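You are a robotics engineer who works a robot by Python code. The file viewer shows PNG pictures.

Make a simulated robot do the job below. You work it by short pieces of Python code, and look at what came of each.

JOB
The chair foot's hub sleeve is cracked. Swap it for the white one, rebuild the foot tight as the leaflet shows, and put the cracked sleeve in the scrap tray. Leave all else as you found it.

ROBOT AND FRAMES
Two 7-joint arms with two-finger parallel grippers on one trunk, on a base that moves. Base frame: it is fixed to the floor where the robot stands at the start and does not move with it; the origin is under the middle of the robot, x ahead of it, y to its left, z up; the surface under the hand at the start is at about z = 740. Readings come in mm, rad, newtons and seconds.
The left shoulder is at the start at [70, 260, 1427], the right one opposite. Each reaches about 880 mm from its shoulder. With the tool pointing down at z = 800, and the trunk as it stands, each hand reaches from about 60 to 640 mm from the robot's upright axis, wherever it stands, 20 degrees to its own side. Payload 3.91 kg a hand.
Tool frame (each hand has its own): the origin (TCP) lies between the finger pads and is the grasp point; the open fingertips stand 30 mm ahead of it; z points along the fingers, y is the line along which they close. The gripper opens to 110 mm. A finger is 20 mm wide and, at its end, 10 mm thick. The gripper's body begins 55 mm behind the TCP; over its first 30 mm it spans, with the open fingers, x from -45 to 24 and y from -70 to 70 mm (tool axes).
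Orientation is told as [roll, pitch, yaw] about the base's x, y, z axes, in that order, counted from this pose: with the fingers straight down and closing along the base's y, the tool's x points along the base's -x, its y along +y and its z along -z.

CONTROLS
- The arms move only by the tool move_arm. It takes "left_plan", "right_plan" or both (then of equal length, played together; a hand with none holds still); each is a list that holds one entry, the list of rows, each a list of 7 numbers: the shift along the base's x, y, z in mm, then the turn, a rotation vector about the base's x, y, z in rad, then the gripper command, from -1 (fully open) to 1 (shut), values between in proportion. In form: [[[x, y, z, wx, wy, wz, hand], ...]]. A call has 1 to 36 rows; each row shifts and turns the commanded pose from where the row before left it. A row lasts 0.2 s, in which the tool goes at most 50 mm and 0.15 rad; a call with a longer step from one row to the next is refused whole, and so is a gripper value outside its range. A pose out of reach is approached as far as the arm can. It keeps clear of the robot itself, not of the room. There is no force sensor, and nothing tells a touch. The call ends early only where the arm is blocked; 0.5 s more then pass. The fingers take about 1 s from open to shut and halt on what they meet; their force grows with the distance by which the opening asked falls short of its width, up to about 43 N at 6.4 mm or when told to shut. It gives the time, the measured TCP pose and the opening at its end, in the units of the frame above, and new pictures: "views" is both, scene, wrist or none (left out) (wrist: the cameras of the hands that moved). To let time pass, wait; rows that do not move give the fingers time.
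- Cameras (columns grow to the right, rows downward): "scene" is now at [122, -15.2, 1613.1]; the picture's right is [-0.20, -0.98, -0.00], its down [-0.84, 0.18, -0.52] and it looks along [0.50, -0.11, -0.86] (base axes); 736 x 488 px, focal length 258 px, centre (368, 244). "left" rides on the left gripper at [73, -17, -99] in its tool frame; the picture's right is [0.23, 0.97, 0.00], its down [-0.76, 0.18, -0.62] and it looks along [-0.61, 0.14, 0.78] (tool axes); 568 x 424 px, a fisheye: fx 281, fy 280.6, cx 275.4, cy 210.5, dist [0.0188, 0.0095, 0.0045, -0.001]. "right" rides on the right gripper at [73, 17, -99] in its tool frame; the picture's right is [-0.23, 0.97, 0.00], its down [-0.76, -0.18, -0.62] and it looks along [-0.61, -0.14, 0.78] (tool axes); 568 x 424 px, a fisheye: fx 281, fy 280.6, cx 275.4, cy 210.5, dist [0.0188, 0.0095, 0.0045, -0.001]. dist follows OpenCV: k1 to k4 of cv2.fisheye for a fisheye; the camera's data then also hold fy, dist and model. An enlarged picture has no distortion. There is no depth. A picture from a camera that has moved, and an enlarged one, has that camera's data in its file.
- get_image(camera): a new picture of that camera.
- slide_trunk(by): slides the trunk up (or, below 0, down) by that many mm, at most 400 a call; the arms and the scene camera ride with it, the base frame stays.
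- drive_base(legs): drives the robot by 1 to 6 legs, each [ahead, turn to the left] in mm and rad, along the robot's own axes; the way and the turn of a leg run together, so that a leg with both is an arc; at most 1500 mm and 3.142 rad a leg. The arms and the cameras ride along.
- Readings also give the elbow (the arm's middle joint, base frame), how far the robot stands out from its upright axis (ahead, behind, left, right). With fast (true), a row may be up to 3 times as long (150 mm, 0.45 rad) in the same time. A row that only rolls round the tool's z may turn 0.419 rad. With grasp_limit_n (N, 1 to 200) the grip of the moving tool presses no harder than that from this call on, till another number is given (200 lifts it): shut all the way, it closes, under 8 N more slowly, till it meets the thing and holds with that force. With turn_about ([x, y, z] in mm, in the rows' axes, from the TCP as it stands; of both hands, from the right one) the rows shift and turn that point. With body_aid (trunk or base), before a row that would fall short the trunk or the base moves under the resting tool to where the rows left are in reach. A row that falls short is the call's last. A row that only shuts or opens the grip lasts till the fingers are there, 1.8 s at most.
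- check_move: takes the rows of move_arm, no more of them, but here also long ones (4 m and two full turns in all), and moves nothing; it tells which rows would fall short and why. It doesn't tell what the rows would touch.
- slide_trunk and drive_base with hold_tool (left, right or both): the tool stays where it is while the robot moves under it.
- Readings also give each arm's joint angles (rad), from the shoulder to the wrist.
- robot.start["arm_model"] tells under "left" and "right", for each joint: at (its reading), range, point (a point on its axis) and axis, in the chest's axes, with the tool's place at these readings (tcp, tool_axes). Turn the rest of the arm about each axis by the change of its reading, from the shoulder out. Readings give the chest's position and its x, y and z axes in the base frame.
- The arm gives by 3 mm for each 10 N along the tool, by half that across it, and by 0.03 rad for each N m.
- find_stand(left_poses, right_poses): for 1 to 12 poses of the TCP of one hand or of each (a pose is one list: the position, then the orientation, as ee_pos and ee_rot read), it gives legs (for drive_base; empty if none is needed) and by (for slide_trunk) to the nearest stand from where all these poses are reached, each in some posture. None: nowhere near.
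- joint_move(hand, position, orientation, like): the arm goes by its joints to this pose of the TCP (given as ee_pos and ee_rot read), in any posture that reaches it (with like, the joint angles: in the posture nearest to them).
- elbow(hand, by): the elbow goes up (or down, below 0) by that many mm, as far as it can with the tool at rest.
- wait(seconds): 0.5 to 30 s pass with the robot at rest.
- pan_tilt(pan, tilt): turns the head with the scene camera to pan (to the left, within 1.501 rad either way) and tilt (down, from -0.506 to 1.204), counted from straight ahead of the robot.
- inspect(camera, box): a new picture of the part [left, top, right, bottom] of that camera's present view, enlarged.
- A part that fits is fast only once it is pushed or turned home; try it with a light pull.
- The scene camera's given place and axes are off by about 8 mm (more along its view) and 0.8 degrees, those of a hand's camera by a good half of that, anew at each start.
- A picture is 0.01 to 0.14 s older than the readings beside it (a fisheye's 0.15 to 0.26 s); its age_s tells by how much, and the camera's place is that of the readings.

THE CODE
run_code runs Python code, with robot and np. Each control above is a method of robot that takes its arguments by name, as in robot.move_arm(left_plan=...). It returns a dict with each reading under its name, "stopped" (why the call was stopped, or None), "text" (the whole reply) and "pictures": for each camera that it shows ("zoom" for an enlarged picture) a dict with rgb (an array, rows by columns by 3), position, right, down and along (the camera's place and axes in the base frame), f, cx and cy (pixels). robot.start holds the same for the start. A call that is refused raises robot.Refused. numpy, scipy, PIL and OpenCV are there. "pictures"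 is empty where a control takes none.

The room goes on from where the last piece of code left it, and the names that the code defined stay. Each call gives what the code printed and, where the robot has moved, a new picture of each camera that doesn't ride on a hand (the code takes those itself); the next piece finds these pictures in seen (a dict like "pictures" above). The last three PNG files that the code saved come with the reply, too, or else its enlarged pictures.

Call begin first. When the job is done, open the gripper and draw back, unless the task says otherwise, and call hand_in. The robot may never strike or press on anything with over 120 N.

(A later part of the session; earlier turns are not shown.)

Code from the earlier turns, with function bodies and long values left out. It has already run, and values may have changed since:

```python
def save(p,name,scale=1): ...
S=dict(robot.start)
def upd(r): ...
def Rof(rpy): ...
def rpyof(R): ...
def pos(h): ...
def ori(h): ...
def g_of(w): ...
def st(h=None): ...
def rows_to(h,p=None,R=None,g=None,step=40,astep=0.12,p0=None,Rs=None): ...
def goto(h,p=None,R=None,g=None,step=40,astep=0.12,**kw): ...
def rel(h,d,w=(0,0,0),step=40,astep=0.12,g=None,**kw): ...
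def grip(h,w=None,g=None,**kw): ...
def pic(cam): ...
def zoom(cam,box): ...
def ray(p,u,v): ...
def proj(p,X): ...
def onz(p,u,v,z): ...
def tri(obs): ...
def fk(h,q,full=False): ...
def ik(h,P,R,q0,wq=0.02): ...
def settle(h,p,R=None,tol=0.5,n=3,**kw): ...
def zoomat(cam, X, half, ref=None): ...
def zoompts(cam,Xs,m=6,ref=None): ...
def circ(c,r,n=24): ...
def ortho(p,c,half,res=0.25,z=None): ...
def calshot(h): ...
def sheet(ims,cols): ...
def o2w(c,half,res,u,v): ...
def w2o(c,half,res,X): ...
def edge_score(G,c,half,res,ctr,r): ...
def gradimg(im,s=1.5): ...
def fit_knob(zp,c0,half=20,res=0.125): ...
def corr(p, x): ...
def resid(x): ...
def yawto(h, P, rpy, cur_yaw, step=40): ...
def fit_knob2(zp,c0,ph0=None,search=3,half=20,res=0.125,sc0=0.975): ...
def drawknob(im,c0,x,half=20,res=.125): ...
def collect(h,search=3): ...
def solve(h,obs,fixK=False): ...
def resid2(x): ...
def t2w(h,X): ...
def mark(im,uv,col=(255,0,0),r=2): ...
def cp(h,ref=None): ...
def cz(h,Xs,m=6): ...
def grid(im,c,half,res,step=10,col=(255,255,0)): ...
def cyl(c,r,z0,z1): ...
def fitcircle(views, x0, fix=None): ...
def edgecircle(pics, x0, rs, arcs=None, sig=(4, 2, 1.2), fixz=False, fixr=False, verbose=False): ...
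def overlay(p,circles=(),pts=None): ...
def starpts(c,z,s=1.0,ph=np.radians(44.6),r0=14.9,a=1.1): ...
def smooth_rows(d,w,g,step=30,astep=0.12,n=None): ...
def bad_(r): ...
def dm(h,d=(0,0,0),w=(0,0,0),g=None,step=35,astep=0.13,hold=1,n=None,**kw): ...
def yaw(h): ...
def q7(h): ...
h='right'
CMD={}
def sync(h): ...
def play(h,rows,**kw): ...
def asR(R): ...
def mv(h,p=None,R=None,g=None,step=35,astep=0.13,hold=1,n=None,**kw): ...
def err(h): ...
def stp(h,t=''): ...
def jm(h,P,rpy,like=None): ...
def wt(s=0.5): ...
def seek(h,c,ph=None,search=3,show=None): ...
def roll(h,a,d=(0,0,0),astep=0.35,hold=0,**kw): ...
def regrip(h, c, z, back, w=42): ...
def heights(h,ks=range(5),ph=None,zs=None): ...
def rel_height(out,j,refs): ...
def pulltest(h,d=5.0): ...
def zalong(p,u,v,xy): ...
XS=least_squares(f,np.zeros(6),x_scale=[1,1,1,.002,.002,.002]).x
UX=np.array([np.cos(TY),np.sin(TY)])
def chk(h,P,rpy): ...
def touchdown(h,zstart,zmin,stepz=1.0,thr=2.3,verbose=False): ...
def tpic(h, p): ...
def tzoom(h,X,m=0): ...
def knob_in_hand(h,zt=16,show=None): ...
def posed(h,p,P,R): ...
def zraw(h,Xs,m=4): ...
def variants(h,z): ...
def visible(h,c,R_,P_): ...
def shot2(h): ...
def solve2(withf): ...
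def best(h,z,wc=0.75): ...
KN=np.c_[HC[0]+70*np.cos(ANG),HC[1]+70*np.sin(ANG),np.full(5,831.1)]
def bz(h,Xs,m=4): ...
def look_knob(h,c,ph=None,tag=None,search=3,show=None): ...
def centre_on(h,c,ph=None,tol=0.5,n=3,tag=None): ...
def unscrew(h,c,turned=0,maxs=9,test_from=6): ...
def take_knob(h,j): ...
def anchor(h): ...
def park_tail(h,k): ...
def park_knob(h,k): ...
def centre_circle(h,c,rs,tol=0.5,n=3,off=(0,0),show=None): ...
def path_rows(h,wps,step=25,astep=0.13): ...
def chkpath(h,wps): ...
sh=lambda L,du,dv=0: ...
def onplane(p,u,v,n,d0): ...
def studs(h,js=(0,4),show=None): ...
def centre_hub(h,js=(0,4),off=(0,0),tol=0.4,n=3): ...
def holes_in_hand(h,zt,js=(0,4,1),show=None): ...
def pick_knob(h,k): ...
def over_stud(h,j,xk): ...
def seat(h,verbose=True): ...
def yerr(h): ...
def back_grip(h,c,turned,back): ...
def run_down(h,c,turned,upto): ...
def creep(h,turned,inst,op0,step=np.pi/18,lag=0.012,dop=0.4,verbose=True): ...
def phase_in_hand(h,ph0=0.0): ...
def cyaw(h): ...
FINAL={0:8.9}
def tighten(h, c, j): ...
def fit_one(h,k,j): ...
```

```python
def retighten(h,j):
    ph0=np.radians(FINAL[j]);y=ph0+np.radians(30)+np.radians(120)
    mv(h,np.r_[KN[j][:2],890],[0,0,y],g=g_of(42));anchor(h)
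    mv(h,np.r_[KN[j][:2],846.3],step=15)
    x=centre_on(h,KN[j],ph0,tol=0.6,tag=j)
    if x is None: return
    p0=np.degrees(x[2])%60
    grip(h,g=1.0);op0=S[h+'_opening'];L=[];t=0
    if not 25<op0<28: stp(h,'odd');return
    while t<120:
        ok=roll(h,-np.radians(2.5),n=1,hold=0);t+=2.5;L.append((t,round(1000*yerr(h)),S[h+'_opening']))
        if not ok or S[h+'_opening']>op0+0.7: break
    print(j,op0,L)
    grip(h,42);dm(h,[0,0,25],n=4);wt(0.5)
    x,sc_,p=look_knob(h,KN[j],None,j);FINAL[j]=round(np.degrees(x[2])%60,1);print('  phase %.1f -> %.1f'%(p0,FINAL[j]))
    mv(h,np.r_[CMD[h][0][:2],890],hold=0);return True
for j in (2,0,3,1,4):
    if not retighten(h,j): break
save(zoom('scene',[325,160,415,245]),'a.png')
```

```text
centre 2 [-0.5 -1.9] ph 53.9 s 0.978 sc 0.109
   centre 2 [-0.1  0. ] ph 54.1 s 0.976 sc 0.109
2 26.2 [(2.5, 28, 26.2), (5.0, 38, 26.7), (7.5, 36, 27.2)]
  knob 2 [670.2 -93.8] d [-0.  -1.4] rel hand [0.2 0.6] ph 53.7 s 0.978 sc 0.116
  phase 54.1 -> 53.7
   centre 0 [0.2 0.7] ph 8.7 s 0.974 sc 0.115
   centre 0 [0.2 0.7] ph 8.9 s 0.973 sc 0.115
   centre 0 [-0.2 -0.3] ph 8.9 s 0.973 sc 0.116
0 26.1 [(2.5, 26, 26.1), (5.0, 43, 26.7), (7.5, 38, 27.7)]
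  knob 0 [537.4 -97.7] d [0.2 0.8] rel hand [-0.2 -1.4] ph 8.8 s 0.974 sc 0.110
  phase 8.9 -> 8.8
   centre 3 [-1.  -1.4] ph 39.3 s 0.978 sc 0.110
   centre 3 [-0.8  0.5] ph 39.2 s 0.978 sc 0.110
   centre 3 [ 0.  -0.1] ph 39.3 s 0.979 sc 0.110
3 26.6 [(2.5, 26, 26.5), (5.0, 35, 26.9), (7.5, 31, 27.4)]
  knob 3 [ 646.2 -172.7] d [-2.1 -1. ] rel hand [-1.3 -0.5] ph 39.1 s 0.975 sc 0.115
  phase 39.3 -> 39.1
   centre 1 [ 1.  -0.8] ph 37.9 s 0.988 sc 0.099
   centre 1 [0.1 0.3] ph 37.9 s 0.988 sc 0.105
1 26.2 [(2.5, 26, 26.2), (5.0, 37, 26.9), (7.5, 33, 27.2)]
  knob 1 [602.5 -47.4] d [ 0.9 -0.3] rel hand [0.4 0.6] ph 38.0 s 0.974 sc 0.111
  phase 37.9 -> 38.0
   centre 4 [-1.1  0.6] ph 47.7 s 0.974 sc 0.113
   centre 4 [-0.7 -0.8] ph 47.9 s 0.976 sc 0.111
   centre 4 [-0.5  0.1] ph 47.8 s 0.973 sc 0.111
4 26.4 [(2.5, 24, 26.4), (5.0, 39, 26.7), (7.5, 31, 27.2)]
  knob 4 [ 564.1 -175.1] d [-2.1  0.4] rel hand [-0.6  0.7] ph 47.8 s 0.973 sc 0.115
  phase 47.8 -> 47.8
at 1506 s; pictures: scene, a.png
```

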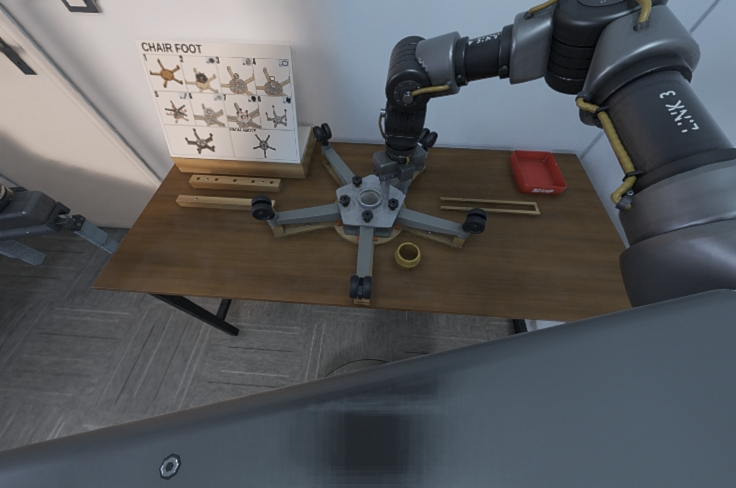

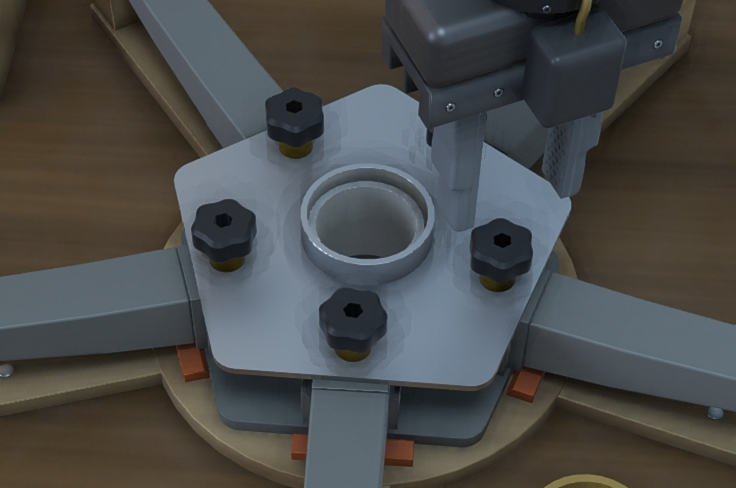

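```python
mv(h,[540,-150,920],[0,0,0.6],g=-1.0,hold=0)
mv(h,[490,-162,885],[0,-0.5,0.37]);wt(0.6)
ims=[bz(h,cyl(KN[j],22,795,835),2)['rgb'] for j in range(5)]+[bz(h,cyl([604,-117],100,750,840),0)['rgb']]
save(sheet(ims,3),'a.png')
mv(h,[540,-200,945],[0,0,0.37],hold=0)
mv(h,[540,-570,930],[0,0,-0.3]);wt(0.6);stp(h)
TR1=bz(h,cyl([670,-710],120,740,790),0)
mv(h,[520,-330,945],[0,0,0.3]);wt(0.6)
TR2=corr(zoom('scene',[495,135,585,205]),XS)
save(sheet([TR1['rgb'],TR2['rgb']],2),'b.png')
```

```text
[ 538.5 -569.7  929. ] yaw -0.296 | e [-1.5  0.3 -1. ] mrad [3. 2. 4.] | op 109.8 q [ 1.93  0.93 -2.26  1.21 -1.27  0.34  2.12]
at 1525 s; pictures: scene, a.png, b.png
```

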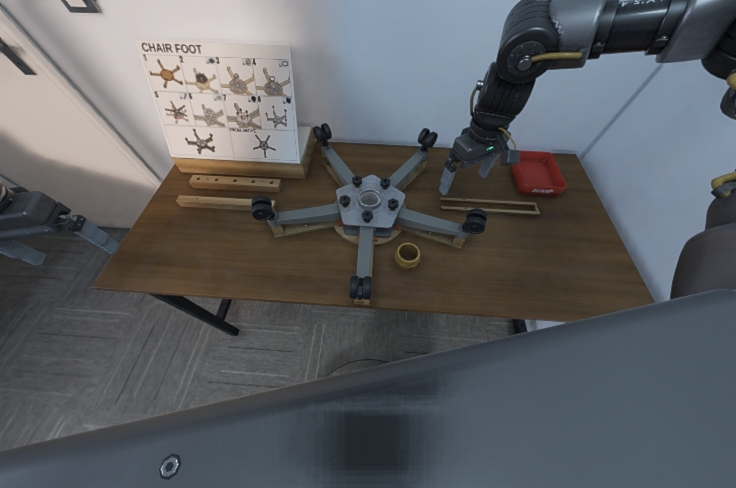

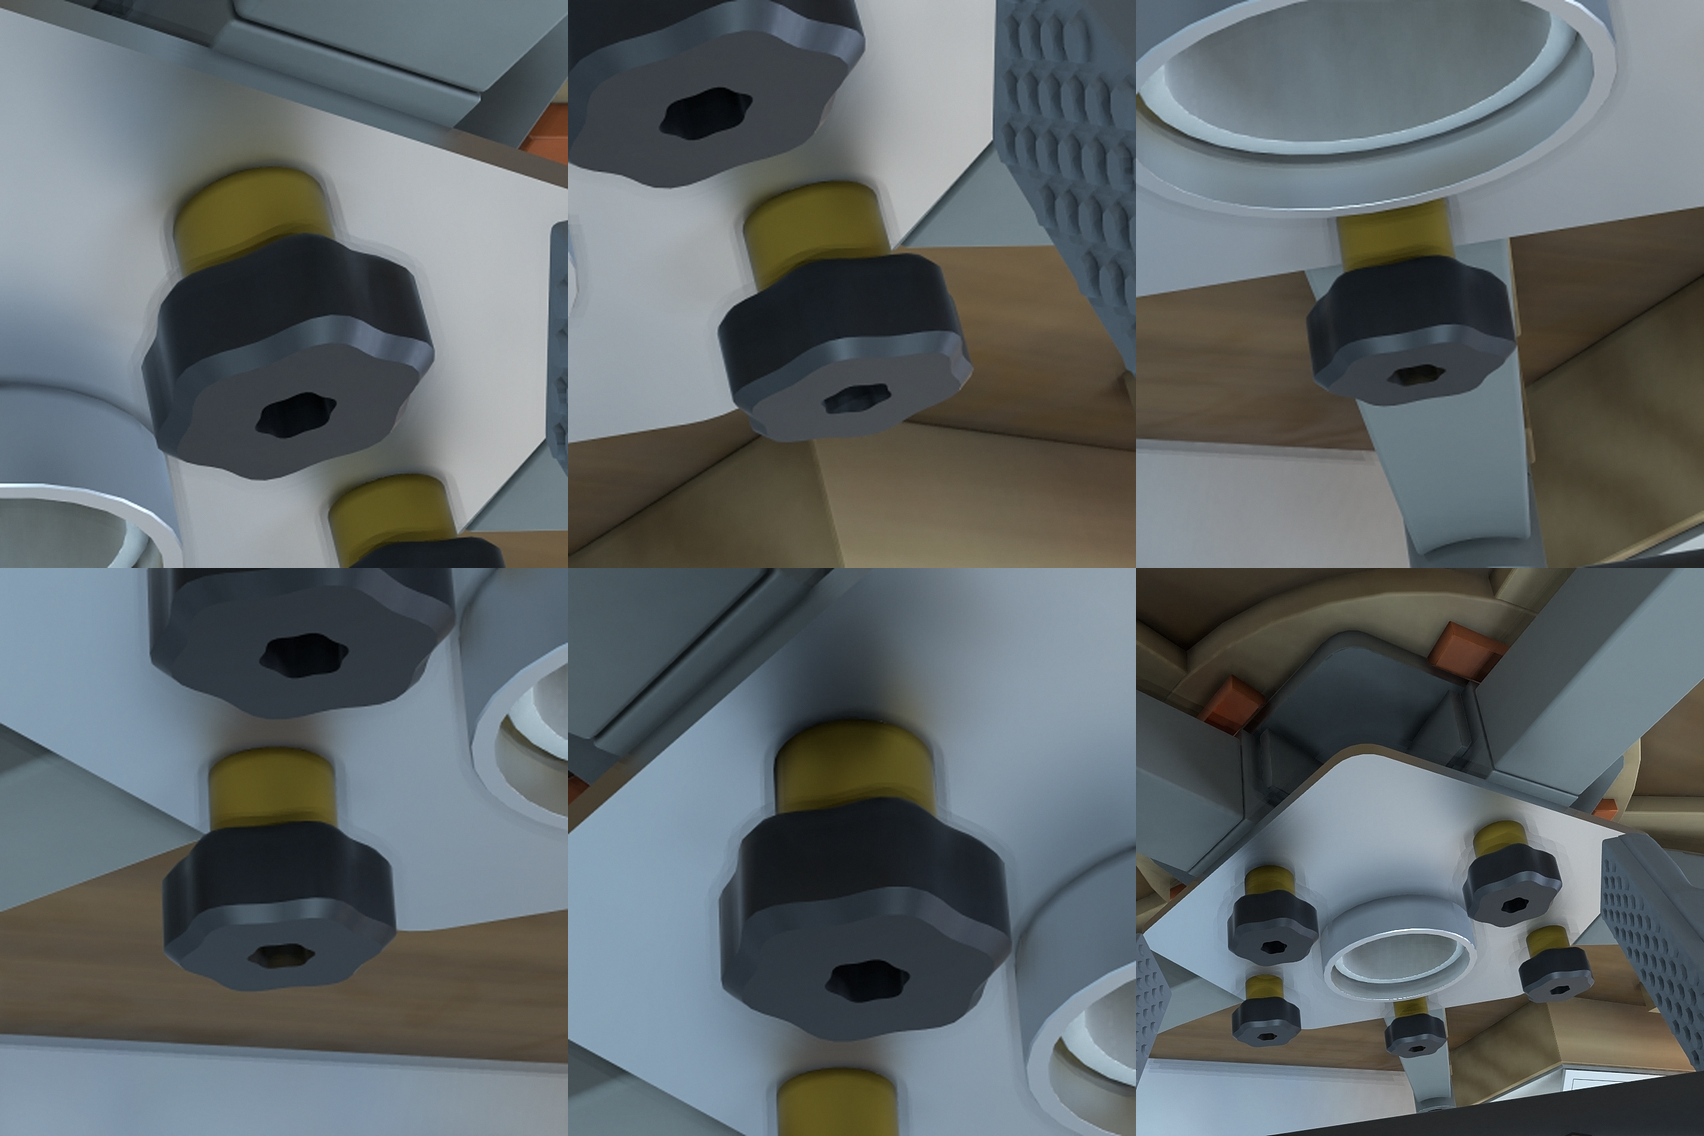

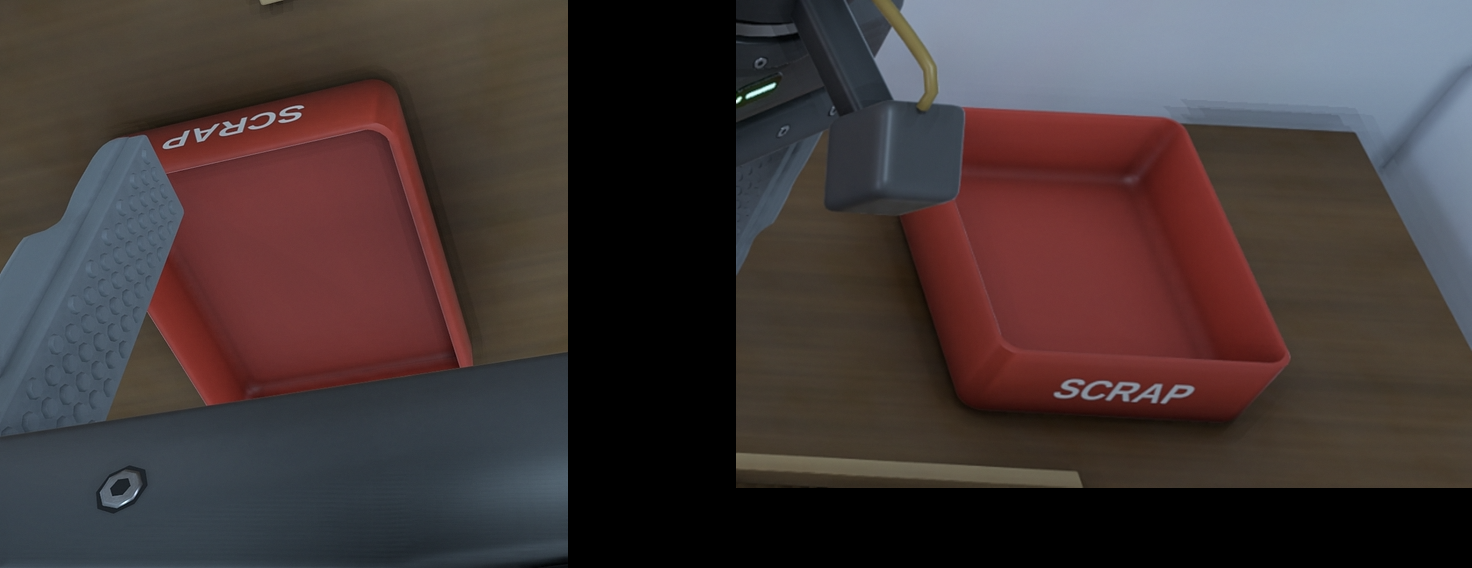

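```python
X,e=tri([(TR1,388,131),(TR2,1005-736,346)]);print('near-left rim',X,e);zr=X[2]
print('near-right rim',onz(TR2,1288-736,358,zr),'far-right rim',onz(TR2,1180-736,119,zr))
print('near-left foot',onz(TR1,392,82,740),onz(TR2,965-736,408,740),'far-right floor',onz(TR1,250,392,743),onz(TR2,1132-736,181,743),'far-left floor',onz(TR1,455,357,743))
a=X[:2];b=onz(TR2,1288-736,358,zr)[:2];c=onz(TR2,1180-736,119,zr)[:2];TC=(a+c)/2;print('centre',TC,np.linalg.norm(a-b),np.linalg.norm(b-c))
for tgt in (TC,TC-25*UX):
  for pitch in (0,-0.25,-0.4,-0.55):
    R=Rof([0,pitch,-0.6]);P=np.r_[tgt,785]-R[:,2]*22
    q,e=ik(h,P,R,np.array([1.5,0.8,-2.1,0.8,-1.0,0.2,2.3]),0.005);print(tgt.round(0),pitch,q.round(2),round(e,4))
print(robot.find_stand(right_poses=[[*map(float,TC),815,0,0,-0.3],[*map(float,TC),880,0,0,-0.3]])['text'])
```

```text
near-left rim [ 595.48 -616.31  781.31] [0.35, 0.35]
near-right rim [ 564.34 -737.27  781.31] far-right rim [ 719.8  -780.19  781.31]
near-left foot [ 596.7  -616.74  740.  ] [ 596.04 -619.52  740.  ] far-right floor [ 719.35 -780.11  743.  ] [ 719.88 -778.72  743.  ] far-left floor [ 750.29 -668.58  743.  ]
centre [ 657.64 -698.25] 124.89573585442861 161.27817616847915
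[ 658. -698.] 0 [ 1.39  0.62 -2.57  0.23 -0.69  0.9   2.4 ] 0.7209
[ 658. -698.] -0.25 [ 1.35  0.62 -2.57  0.19 -0.54  0.79  2.5 ] 0.2399
[ 658. -698.] -0.4 [ 1.36  0.65 -2.51  0.29 -0.49  0.6   2.51] 0.0001
[ 658. -698.] -0.55 [ 1.4   0.85 -2.07  0.67 -0.6   0.08  2.24] 0.0
[ 634. -692.] 0 [ 1.39  0.63 -2.57  0.24 -0.73  0.91  2.36] 0.5412
[ 634. -692.] -0.25 [ 1.35  0.63 -2.57  0.2  -0.58  0.81  2.47] 0.0508
[ 634. -692.] -0.4 [ 1.43  0.82 -2.11  0.59 -0.73  0.24  2.21] 0.0
[ 634. -692.] -0.55 [ 1.44  0.95 -2.07  0.89 -0.6  -0.05  2.27] 0.0
legs: [[0.0, -0.785], [212.1, 0.0], [0.0, 0.785]]
by: 0.0
at 1525 s; pictures: scene
```

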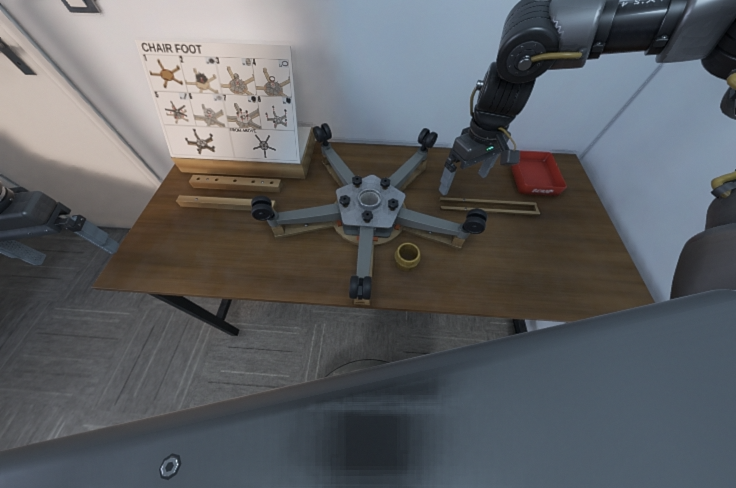

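```python
PT=-0.5;Ra=Rof([0,PT,0.7]);Rb=Rof([0,PT,-0.45]);Rm=Rof([0,PT,0.3])
OP=np.array([424.9,-183.5])
Pa=np.r_[OP,786.5]-Ra[:,2]*22
TT=TC-18*UX;Pb=np.r_[TT,789.5]-Rb[:,2]*22
wps=[(Pa+[0,0,125],Ra),(Pa,Ra),(Pa+[0,0,135],Ra),((570,-300,940),Rm),(Pb+[0,0,75],Rb),(Pb-[0,0,6],Rb)]
print(Pa,Pb)
if chkpath(h,wps):
    mv(h,Pa+[0,0,125],Ra,g=g_of(80));anchor(h);stp(h)
    mv(h,Pa+[0,0,35],step=20);wt(0.6);stp(h)
    p=bz(h,cyl(OP,38,770,793),0);x,sc_=edgecircle([p],[*OP,791.2],[29,25],fixz=True,fixr=True,sig=(6,3,1.3));print(x,sc_)
    save(overlay(p,[(*x[:3],29),(*x[:3],25)]),'a.png')
```

```text
[ 416.83 -190.29  805.81] [ 630.78 -688.9   808.81]
every row is in reach
 [ 416.5 -190.3  930.1] yaw 0.699 | e [-0.3 -0.  -0.7] mrad [ 3. -0. -0.] | op 79.9 q [ 1.78  0.75 -1.96  2.5  -1.   -0.52  2.48]
 [ 416.1 -190.4  840.8] yaw 0.699 | e [-0.7 -0.1 -0. ] mrad [ 3. -0. -0.] | op 79.9 q [ 1.47  0.78 -1.96  2.35 -0.84 -0.7   2.17]
[ 425.46 -183.36  791.2    29.     25.  ] 0.614932468261637
at 1530 s; pictures: scene, a.png
```

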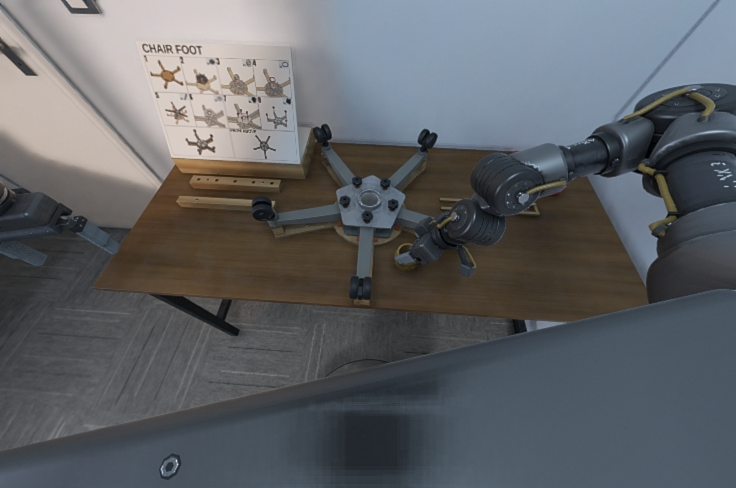

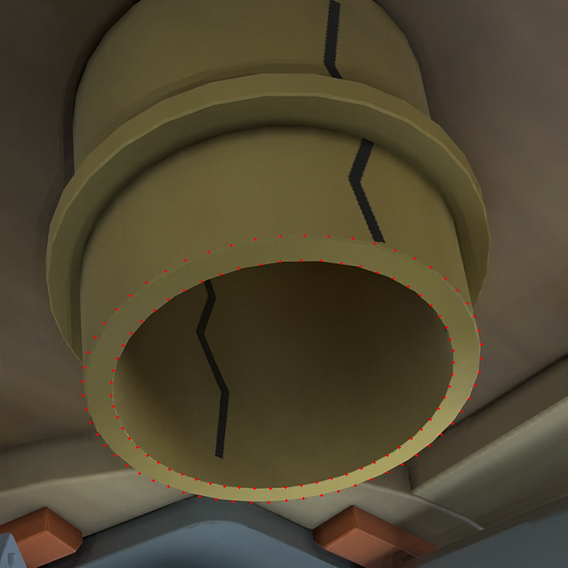

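```python
mv(h,Pa+[0.3,0.1,0],step=12);stp(h)
grip(h,g=1.0,grasp_limit_n=30);stp(h,'closed')
dm(h,[0,0,20],n=5);wt(0.5);A=bz(h,cyl(OP,40,770,815),0)
if 52<S[h+'_opening']<60:
    mv(h,Pa+[0,0,135],step=20,hold=0);stp(h)
    mv(h,(570,-300,940),Rm,step=22,hold=0);stp(h)
    mv(h,Pb+[0,0,75],Rb,step=22);stp(h);wt(0.6)
    B=bz(h,cyl(TT,80,745,870),0)
    save(sheet([A['rgb'],overlay(B,[(*TT,743,29)])],2),'a.png');save(zoom('scene',[470,100,610,215]),'b.png')
```

```text
[ 416.8 -190.   805.8] yaw 0.699 | e [-0.3  0.2 -0. ] mrad [ 3. -0. -0.] | op 79.9 q [ 1.38  0.78 -1.97  2.28 -0.74 -0.74  2.03]
closed [ 417.  -189.9  804.2] yaw 0.699 | e [-0.1  0.3 -1.6] mrad [ 3. -0. -0.] | op 55.3 q [ 1.38  0.78 -1.97  2.28 -0.74 -0.74  2.03]
 [ 417.4 -191.3  939.3] yaw 0.697 | e [ 0.6 -1.  -1.5] mrad [ 3. -0. -2.] | op 55.0 q [ 1.82  0.75 -1.94  2.51 -1.02 -0.46  2.52]
 [ 569.1 -299.3  940.1] yaw 0.292 | e [-0.9  0.7  0.1] mrad [ 4.  1. -6.] | op 55.0 q [ 1.87  0.86 -2.04  1.98 -0.91 -0.27  2.34]
 [ 630.9 -687.8  884.2] yaw -0.451 | e [0.1 1.1 0.4] mrad [ 0. -1. -1.] | op 55.0 q [ 1.64  0.99 -2.09  0.89 -0.76  0.09  2.07]
at 1547 s; pictures: scene, a.png, b.png
```

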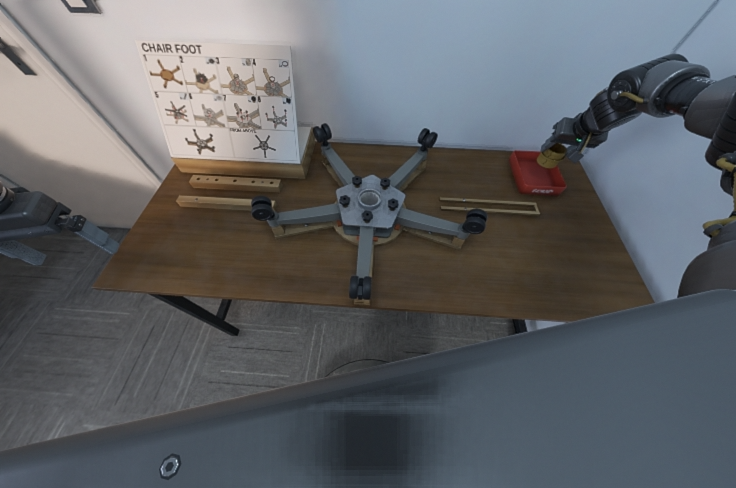

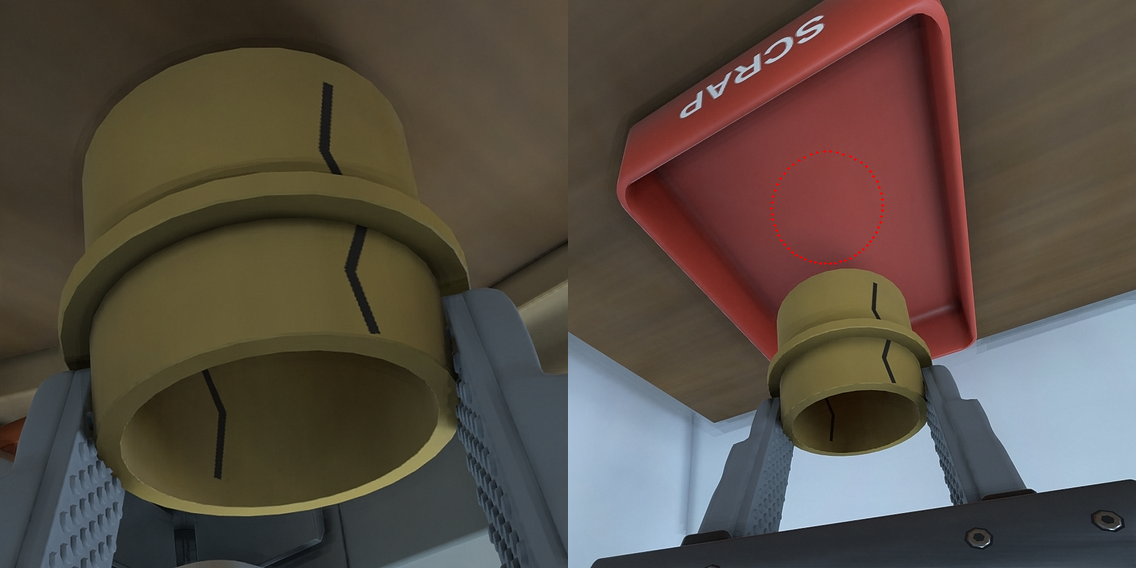

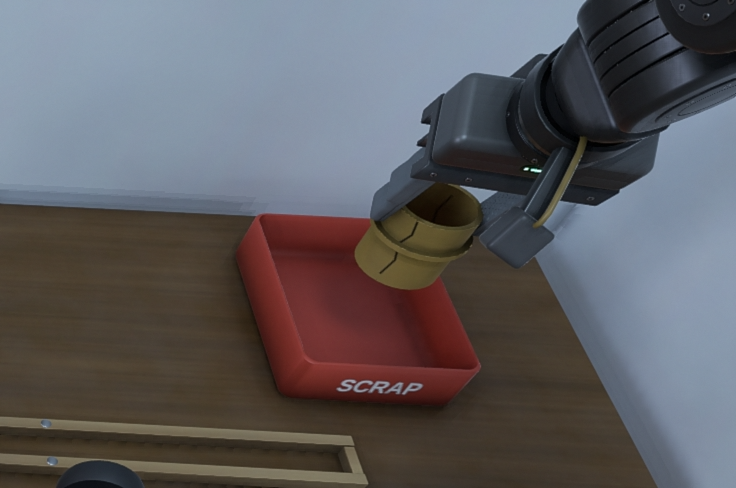

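```python
hit=touchdown(h,818,799,thr=2.2,verbose=True);print(hit)
if hit:
    dm(h,[0,0,2.0],n=1,hold=0);grip(h,76);wt(0.5)
    dm(h,[0,0,75],step=18);wt(0.6);stp(h)
    save(bz(h,cyl(TT,85,740,800),0),'a.png')
    mv(h,[540,-480,960],[0,0,0],g=-1.0,grasp_limit_n=200);stp(h);wt(0.6)
    save(zoom('scene',[140,100,600,320]),'b.png')
```

```text
[ 632.2 -688.1  818.3] yaw -0.450 | e [1.4 0.8 1.3] mrad [-0. -0. -0.] | op 55.0 q [ 1.45  0.93 -2.05  0.77 -0.64  0.12  2.07]
 [ 632.6 -688.6  815.6] yaw -0.448 | e [ 1.8  0.3 -0.4] mrad [-0.  1.  2.] | op 55.0 q [ 1.44  0.93 -2.04  0.77 -0.63  0.12  2.07]
 [ 632.6 -688.8  815.5] yaw -0.451 | e [1.8 0.1 0.5] mrad [-2.  1. -2.] | op 55.0 q [ 1.44  0.93 -2.04  0.77 -0.63  0.12  2.07]
 [ 631.3 -687.7  814.3] yaw -0.450 | e [0.5 1.2 0.3] mrad [ 0.  1. -0.] | op 55.0 q [ 1.44  0.93 -2.04  0.77 -0.63  0.12  2.07]
 [ 633.  -690.5  812.6] yaw -0.450 | e [ 2.2 -1.6 -0.4] mrad [ 0.  1. -0.] | op 55.0 q [ 1.44  0.92 -2.04  0.76 -0.62  0.13  2.07]
 [ 632.9 -690.4  812.2] yaw -0.450 | e [ 2.1 -1.5  0.2] mrad [1. 1. 0.] | op 55.0 q [ 1.43  0.92 -2.04  0.76 -0.62  0.13  2.07]
 [ 630.9 -688.   811.3] yaw -0.449 | e [0.1 0.9 0.3] mrad [-0.  1.  1.] | op 55.0 q [ 1.43  0.93 -2.04  0.76 -0.62  0.12  2.07]
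 [ 631.5 -688.5  808.6] yaw -0.449 | e [ 0.7  0.4 -1.4] mrad [-0.  1.  1.] | op 55.0 q [ 1.42  0.92 -2.04  0.76 -0.62  0.13  2.07]
 [ 631.5 -688.6  808.6] yaw -0.451 | e [ 0.7  0.3 -0.4] mrad [ 0.  2. -1.] | op 55.0 q [ 1.42  0.92 -2.04  0.76 -0.62  0.13  2.07]
 [ 631.7 -688.6  808.6] yaw -0.451 | e [0.9 0.3 0.6] mrad [-1.  0. -1.] | op 55.0 q [ 1.42  0.92 -2.04  0.75 -0.62  0.13  2.07]
 [ 631.6 -688.6  808.5] yaw -0.451 | e [0.8 0.3 1.5] mrad [-1. -4. -1.] | op 55.0 q [ 1.42  0.92 -2.04  0.75 -0.62  0.13  2.07]
 [ 631.5 -688.6  808.4] yaw -0.453 | e [0.7 0.3 2.4] mrad [ 1. -5. -2.] | op 55.0 q [ 1.42  0.92 -2.04  0.75 -0.61  0.13  2.07]
True
 [ 631.4 -686.8  882.7] yaw -0.451 | e [ 0.6  2.1 -0.3] mrad [ 1. -2. -0.] | op 76.0 q [ 1.61  0.99 -2.05  0.89 -0.77  0.08  2.05]
 [ 541.1 -479.4  960.9] yaw 0.001 | e [1.1 0.6 0.9] mrad [-4.  1.  1.] | op 109.9 q [ 1.97  0.89 -2.14  1.47 -1.34  0.27  2.11]
at 1561 s; pictures: scene, a.png, b.png
```

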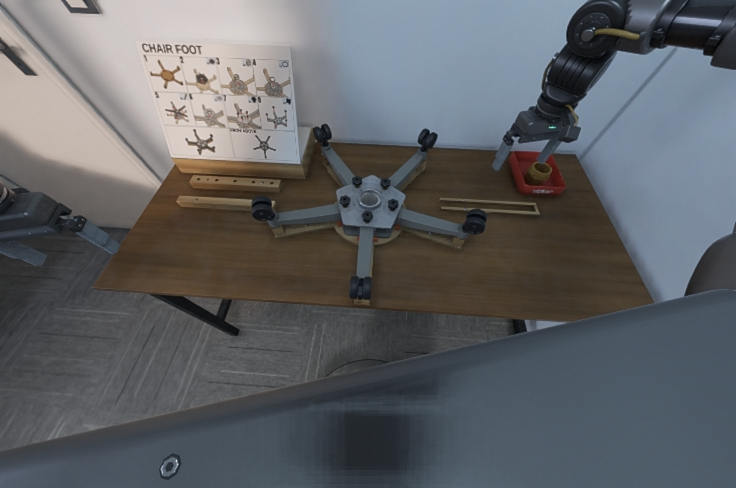

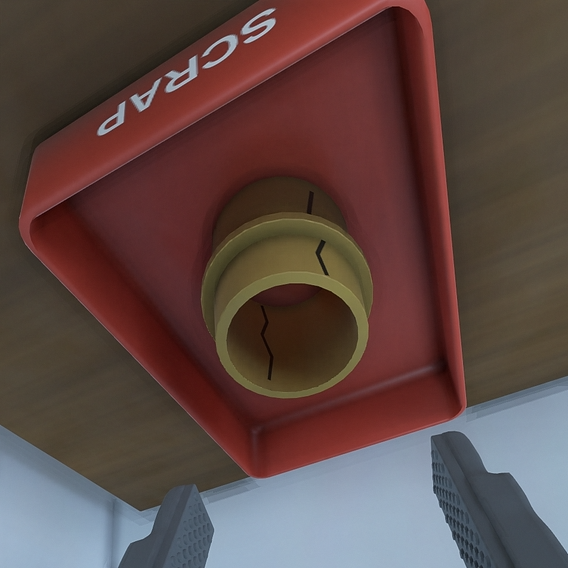

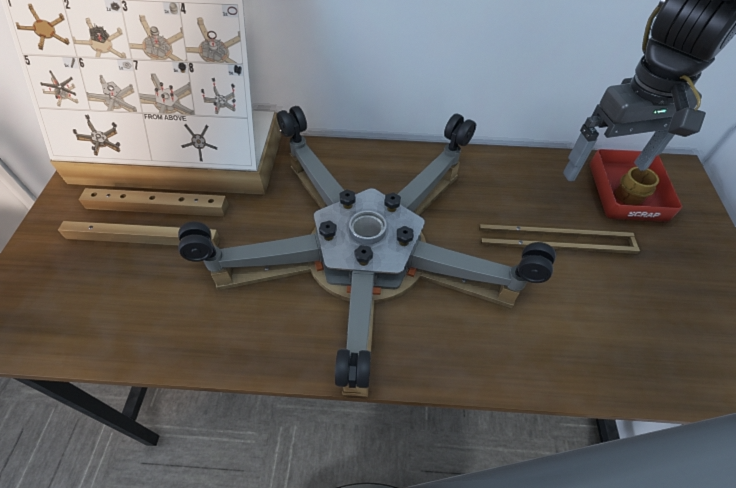

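```python
wps=[((600,-260,950),(0,0,0.8)),((620,-190,885),(0,-0.45,1.2))]
if chkpath(h,wps):
    mv(h,*wps[0],hold=0);mv(h,*wps[1]);wt(0.6)
    save(sheet([bz(h,cyl(KN[j],22,795,835),2)['rgb'] for j in (2,3,1)],3),'a.png')
    mv(h,(600,-260,950),(0,0,0.8),hold=0)
mv(h,[520,-340,960],[0,0,0.2])
r=upd(robot.slide_trunk(by=1424-S['chest position'][2]));st();wt(1.0)
zf=zoom('scene',[270,170,470,335]);save(zf,'b.png')
zf=zoom('scene',[180,115,560,345]);save(zf,'c.png')
```

```text
every row is in reach
left [ 449.6  451.5 1230.8] [ 0. -0. -0.] open 110.0 q [ 2.14  1.07 -2.12  1.94 -1.44  0.22  2.38] t 1573.0
right [ 521.6 -338.4 1200.4] [0.  0.  0.2] open 109.9 q [ 1.98  0.73 -2.11  1.8  -1.25  0.24  2.4 ] t 1573.0
at 1574 s; pictures: scene, a.png, b.png, c.png
```

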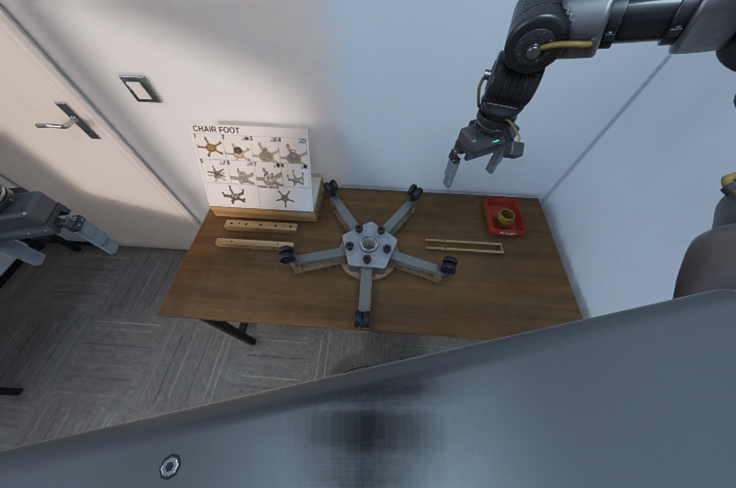

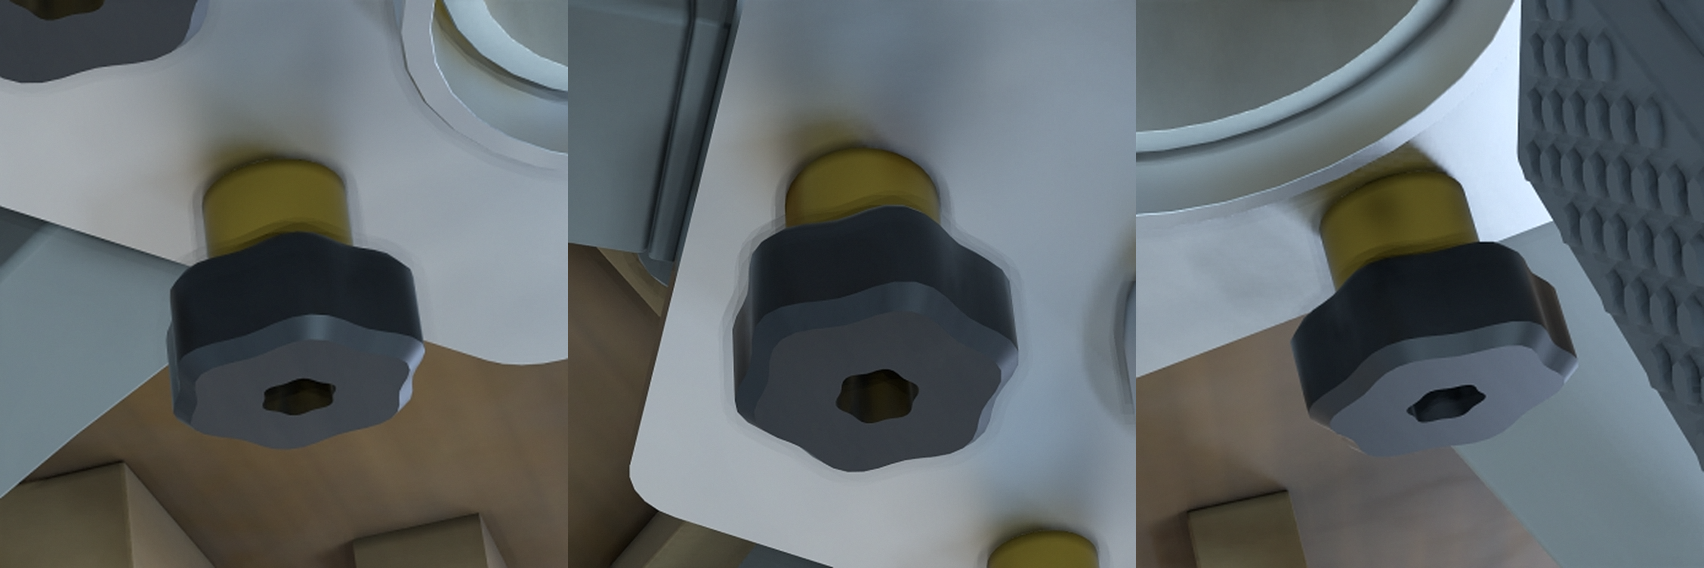

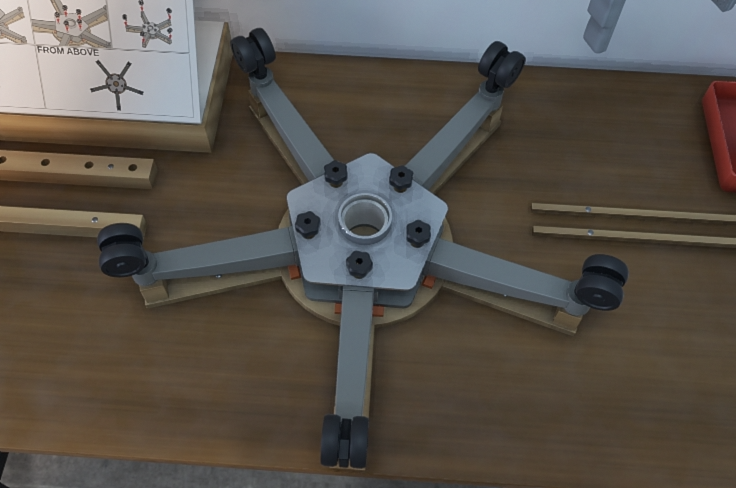

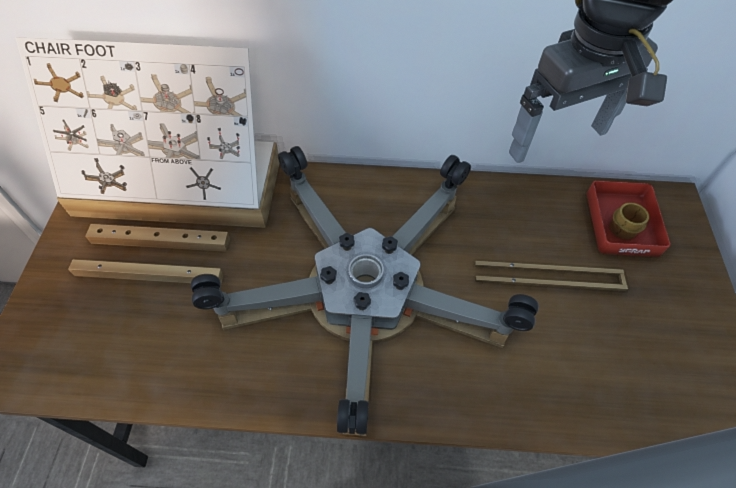

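Request:
hand_in()

```text
Handed in.
```

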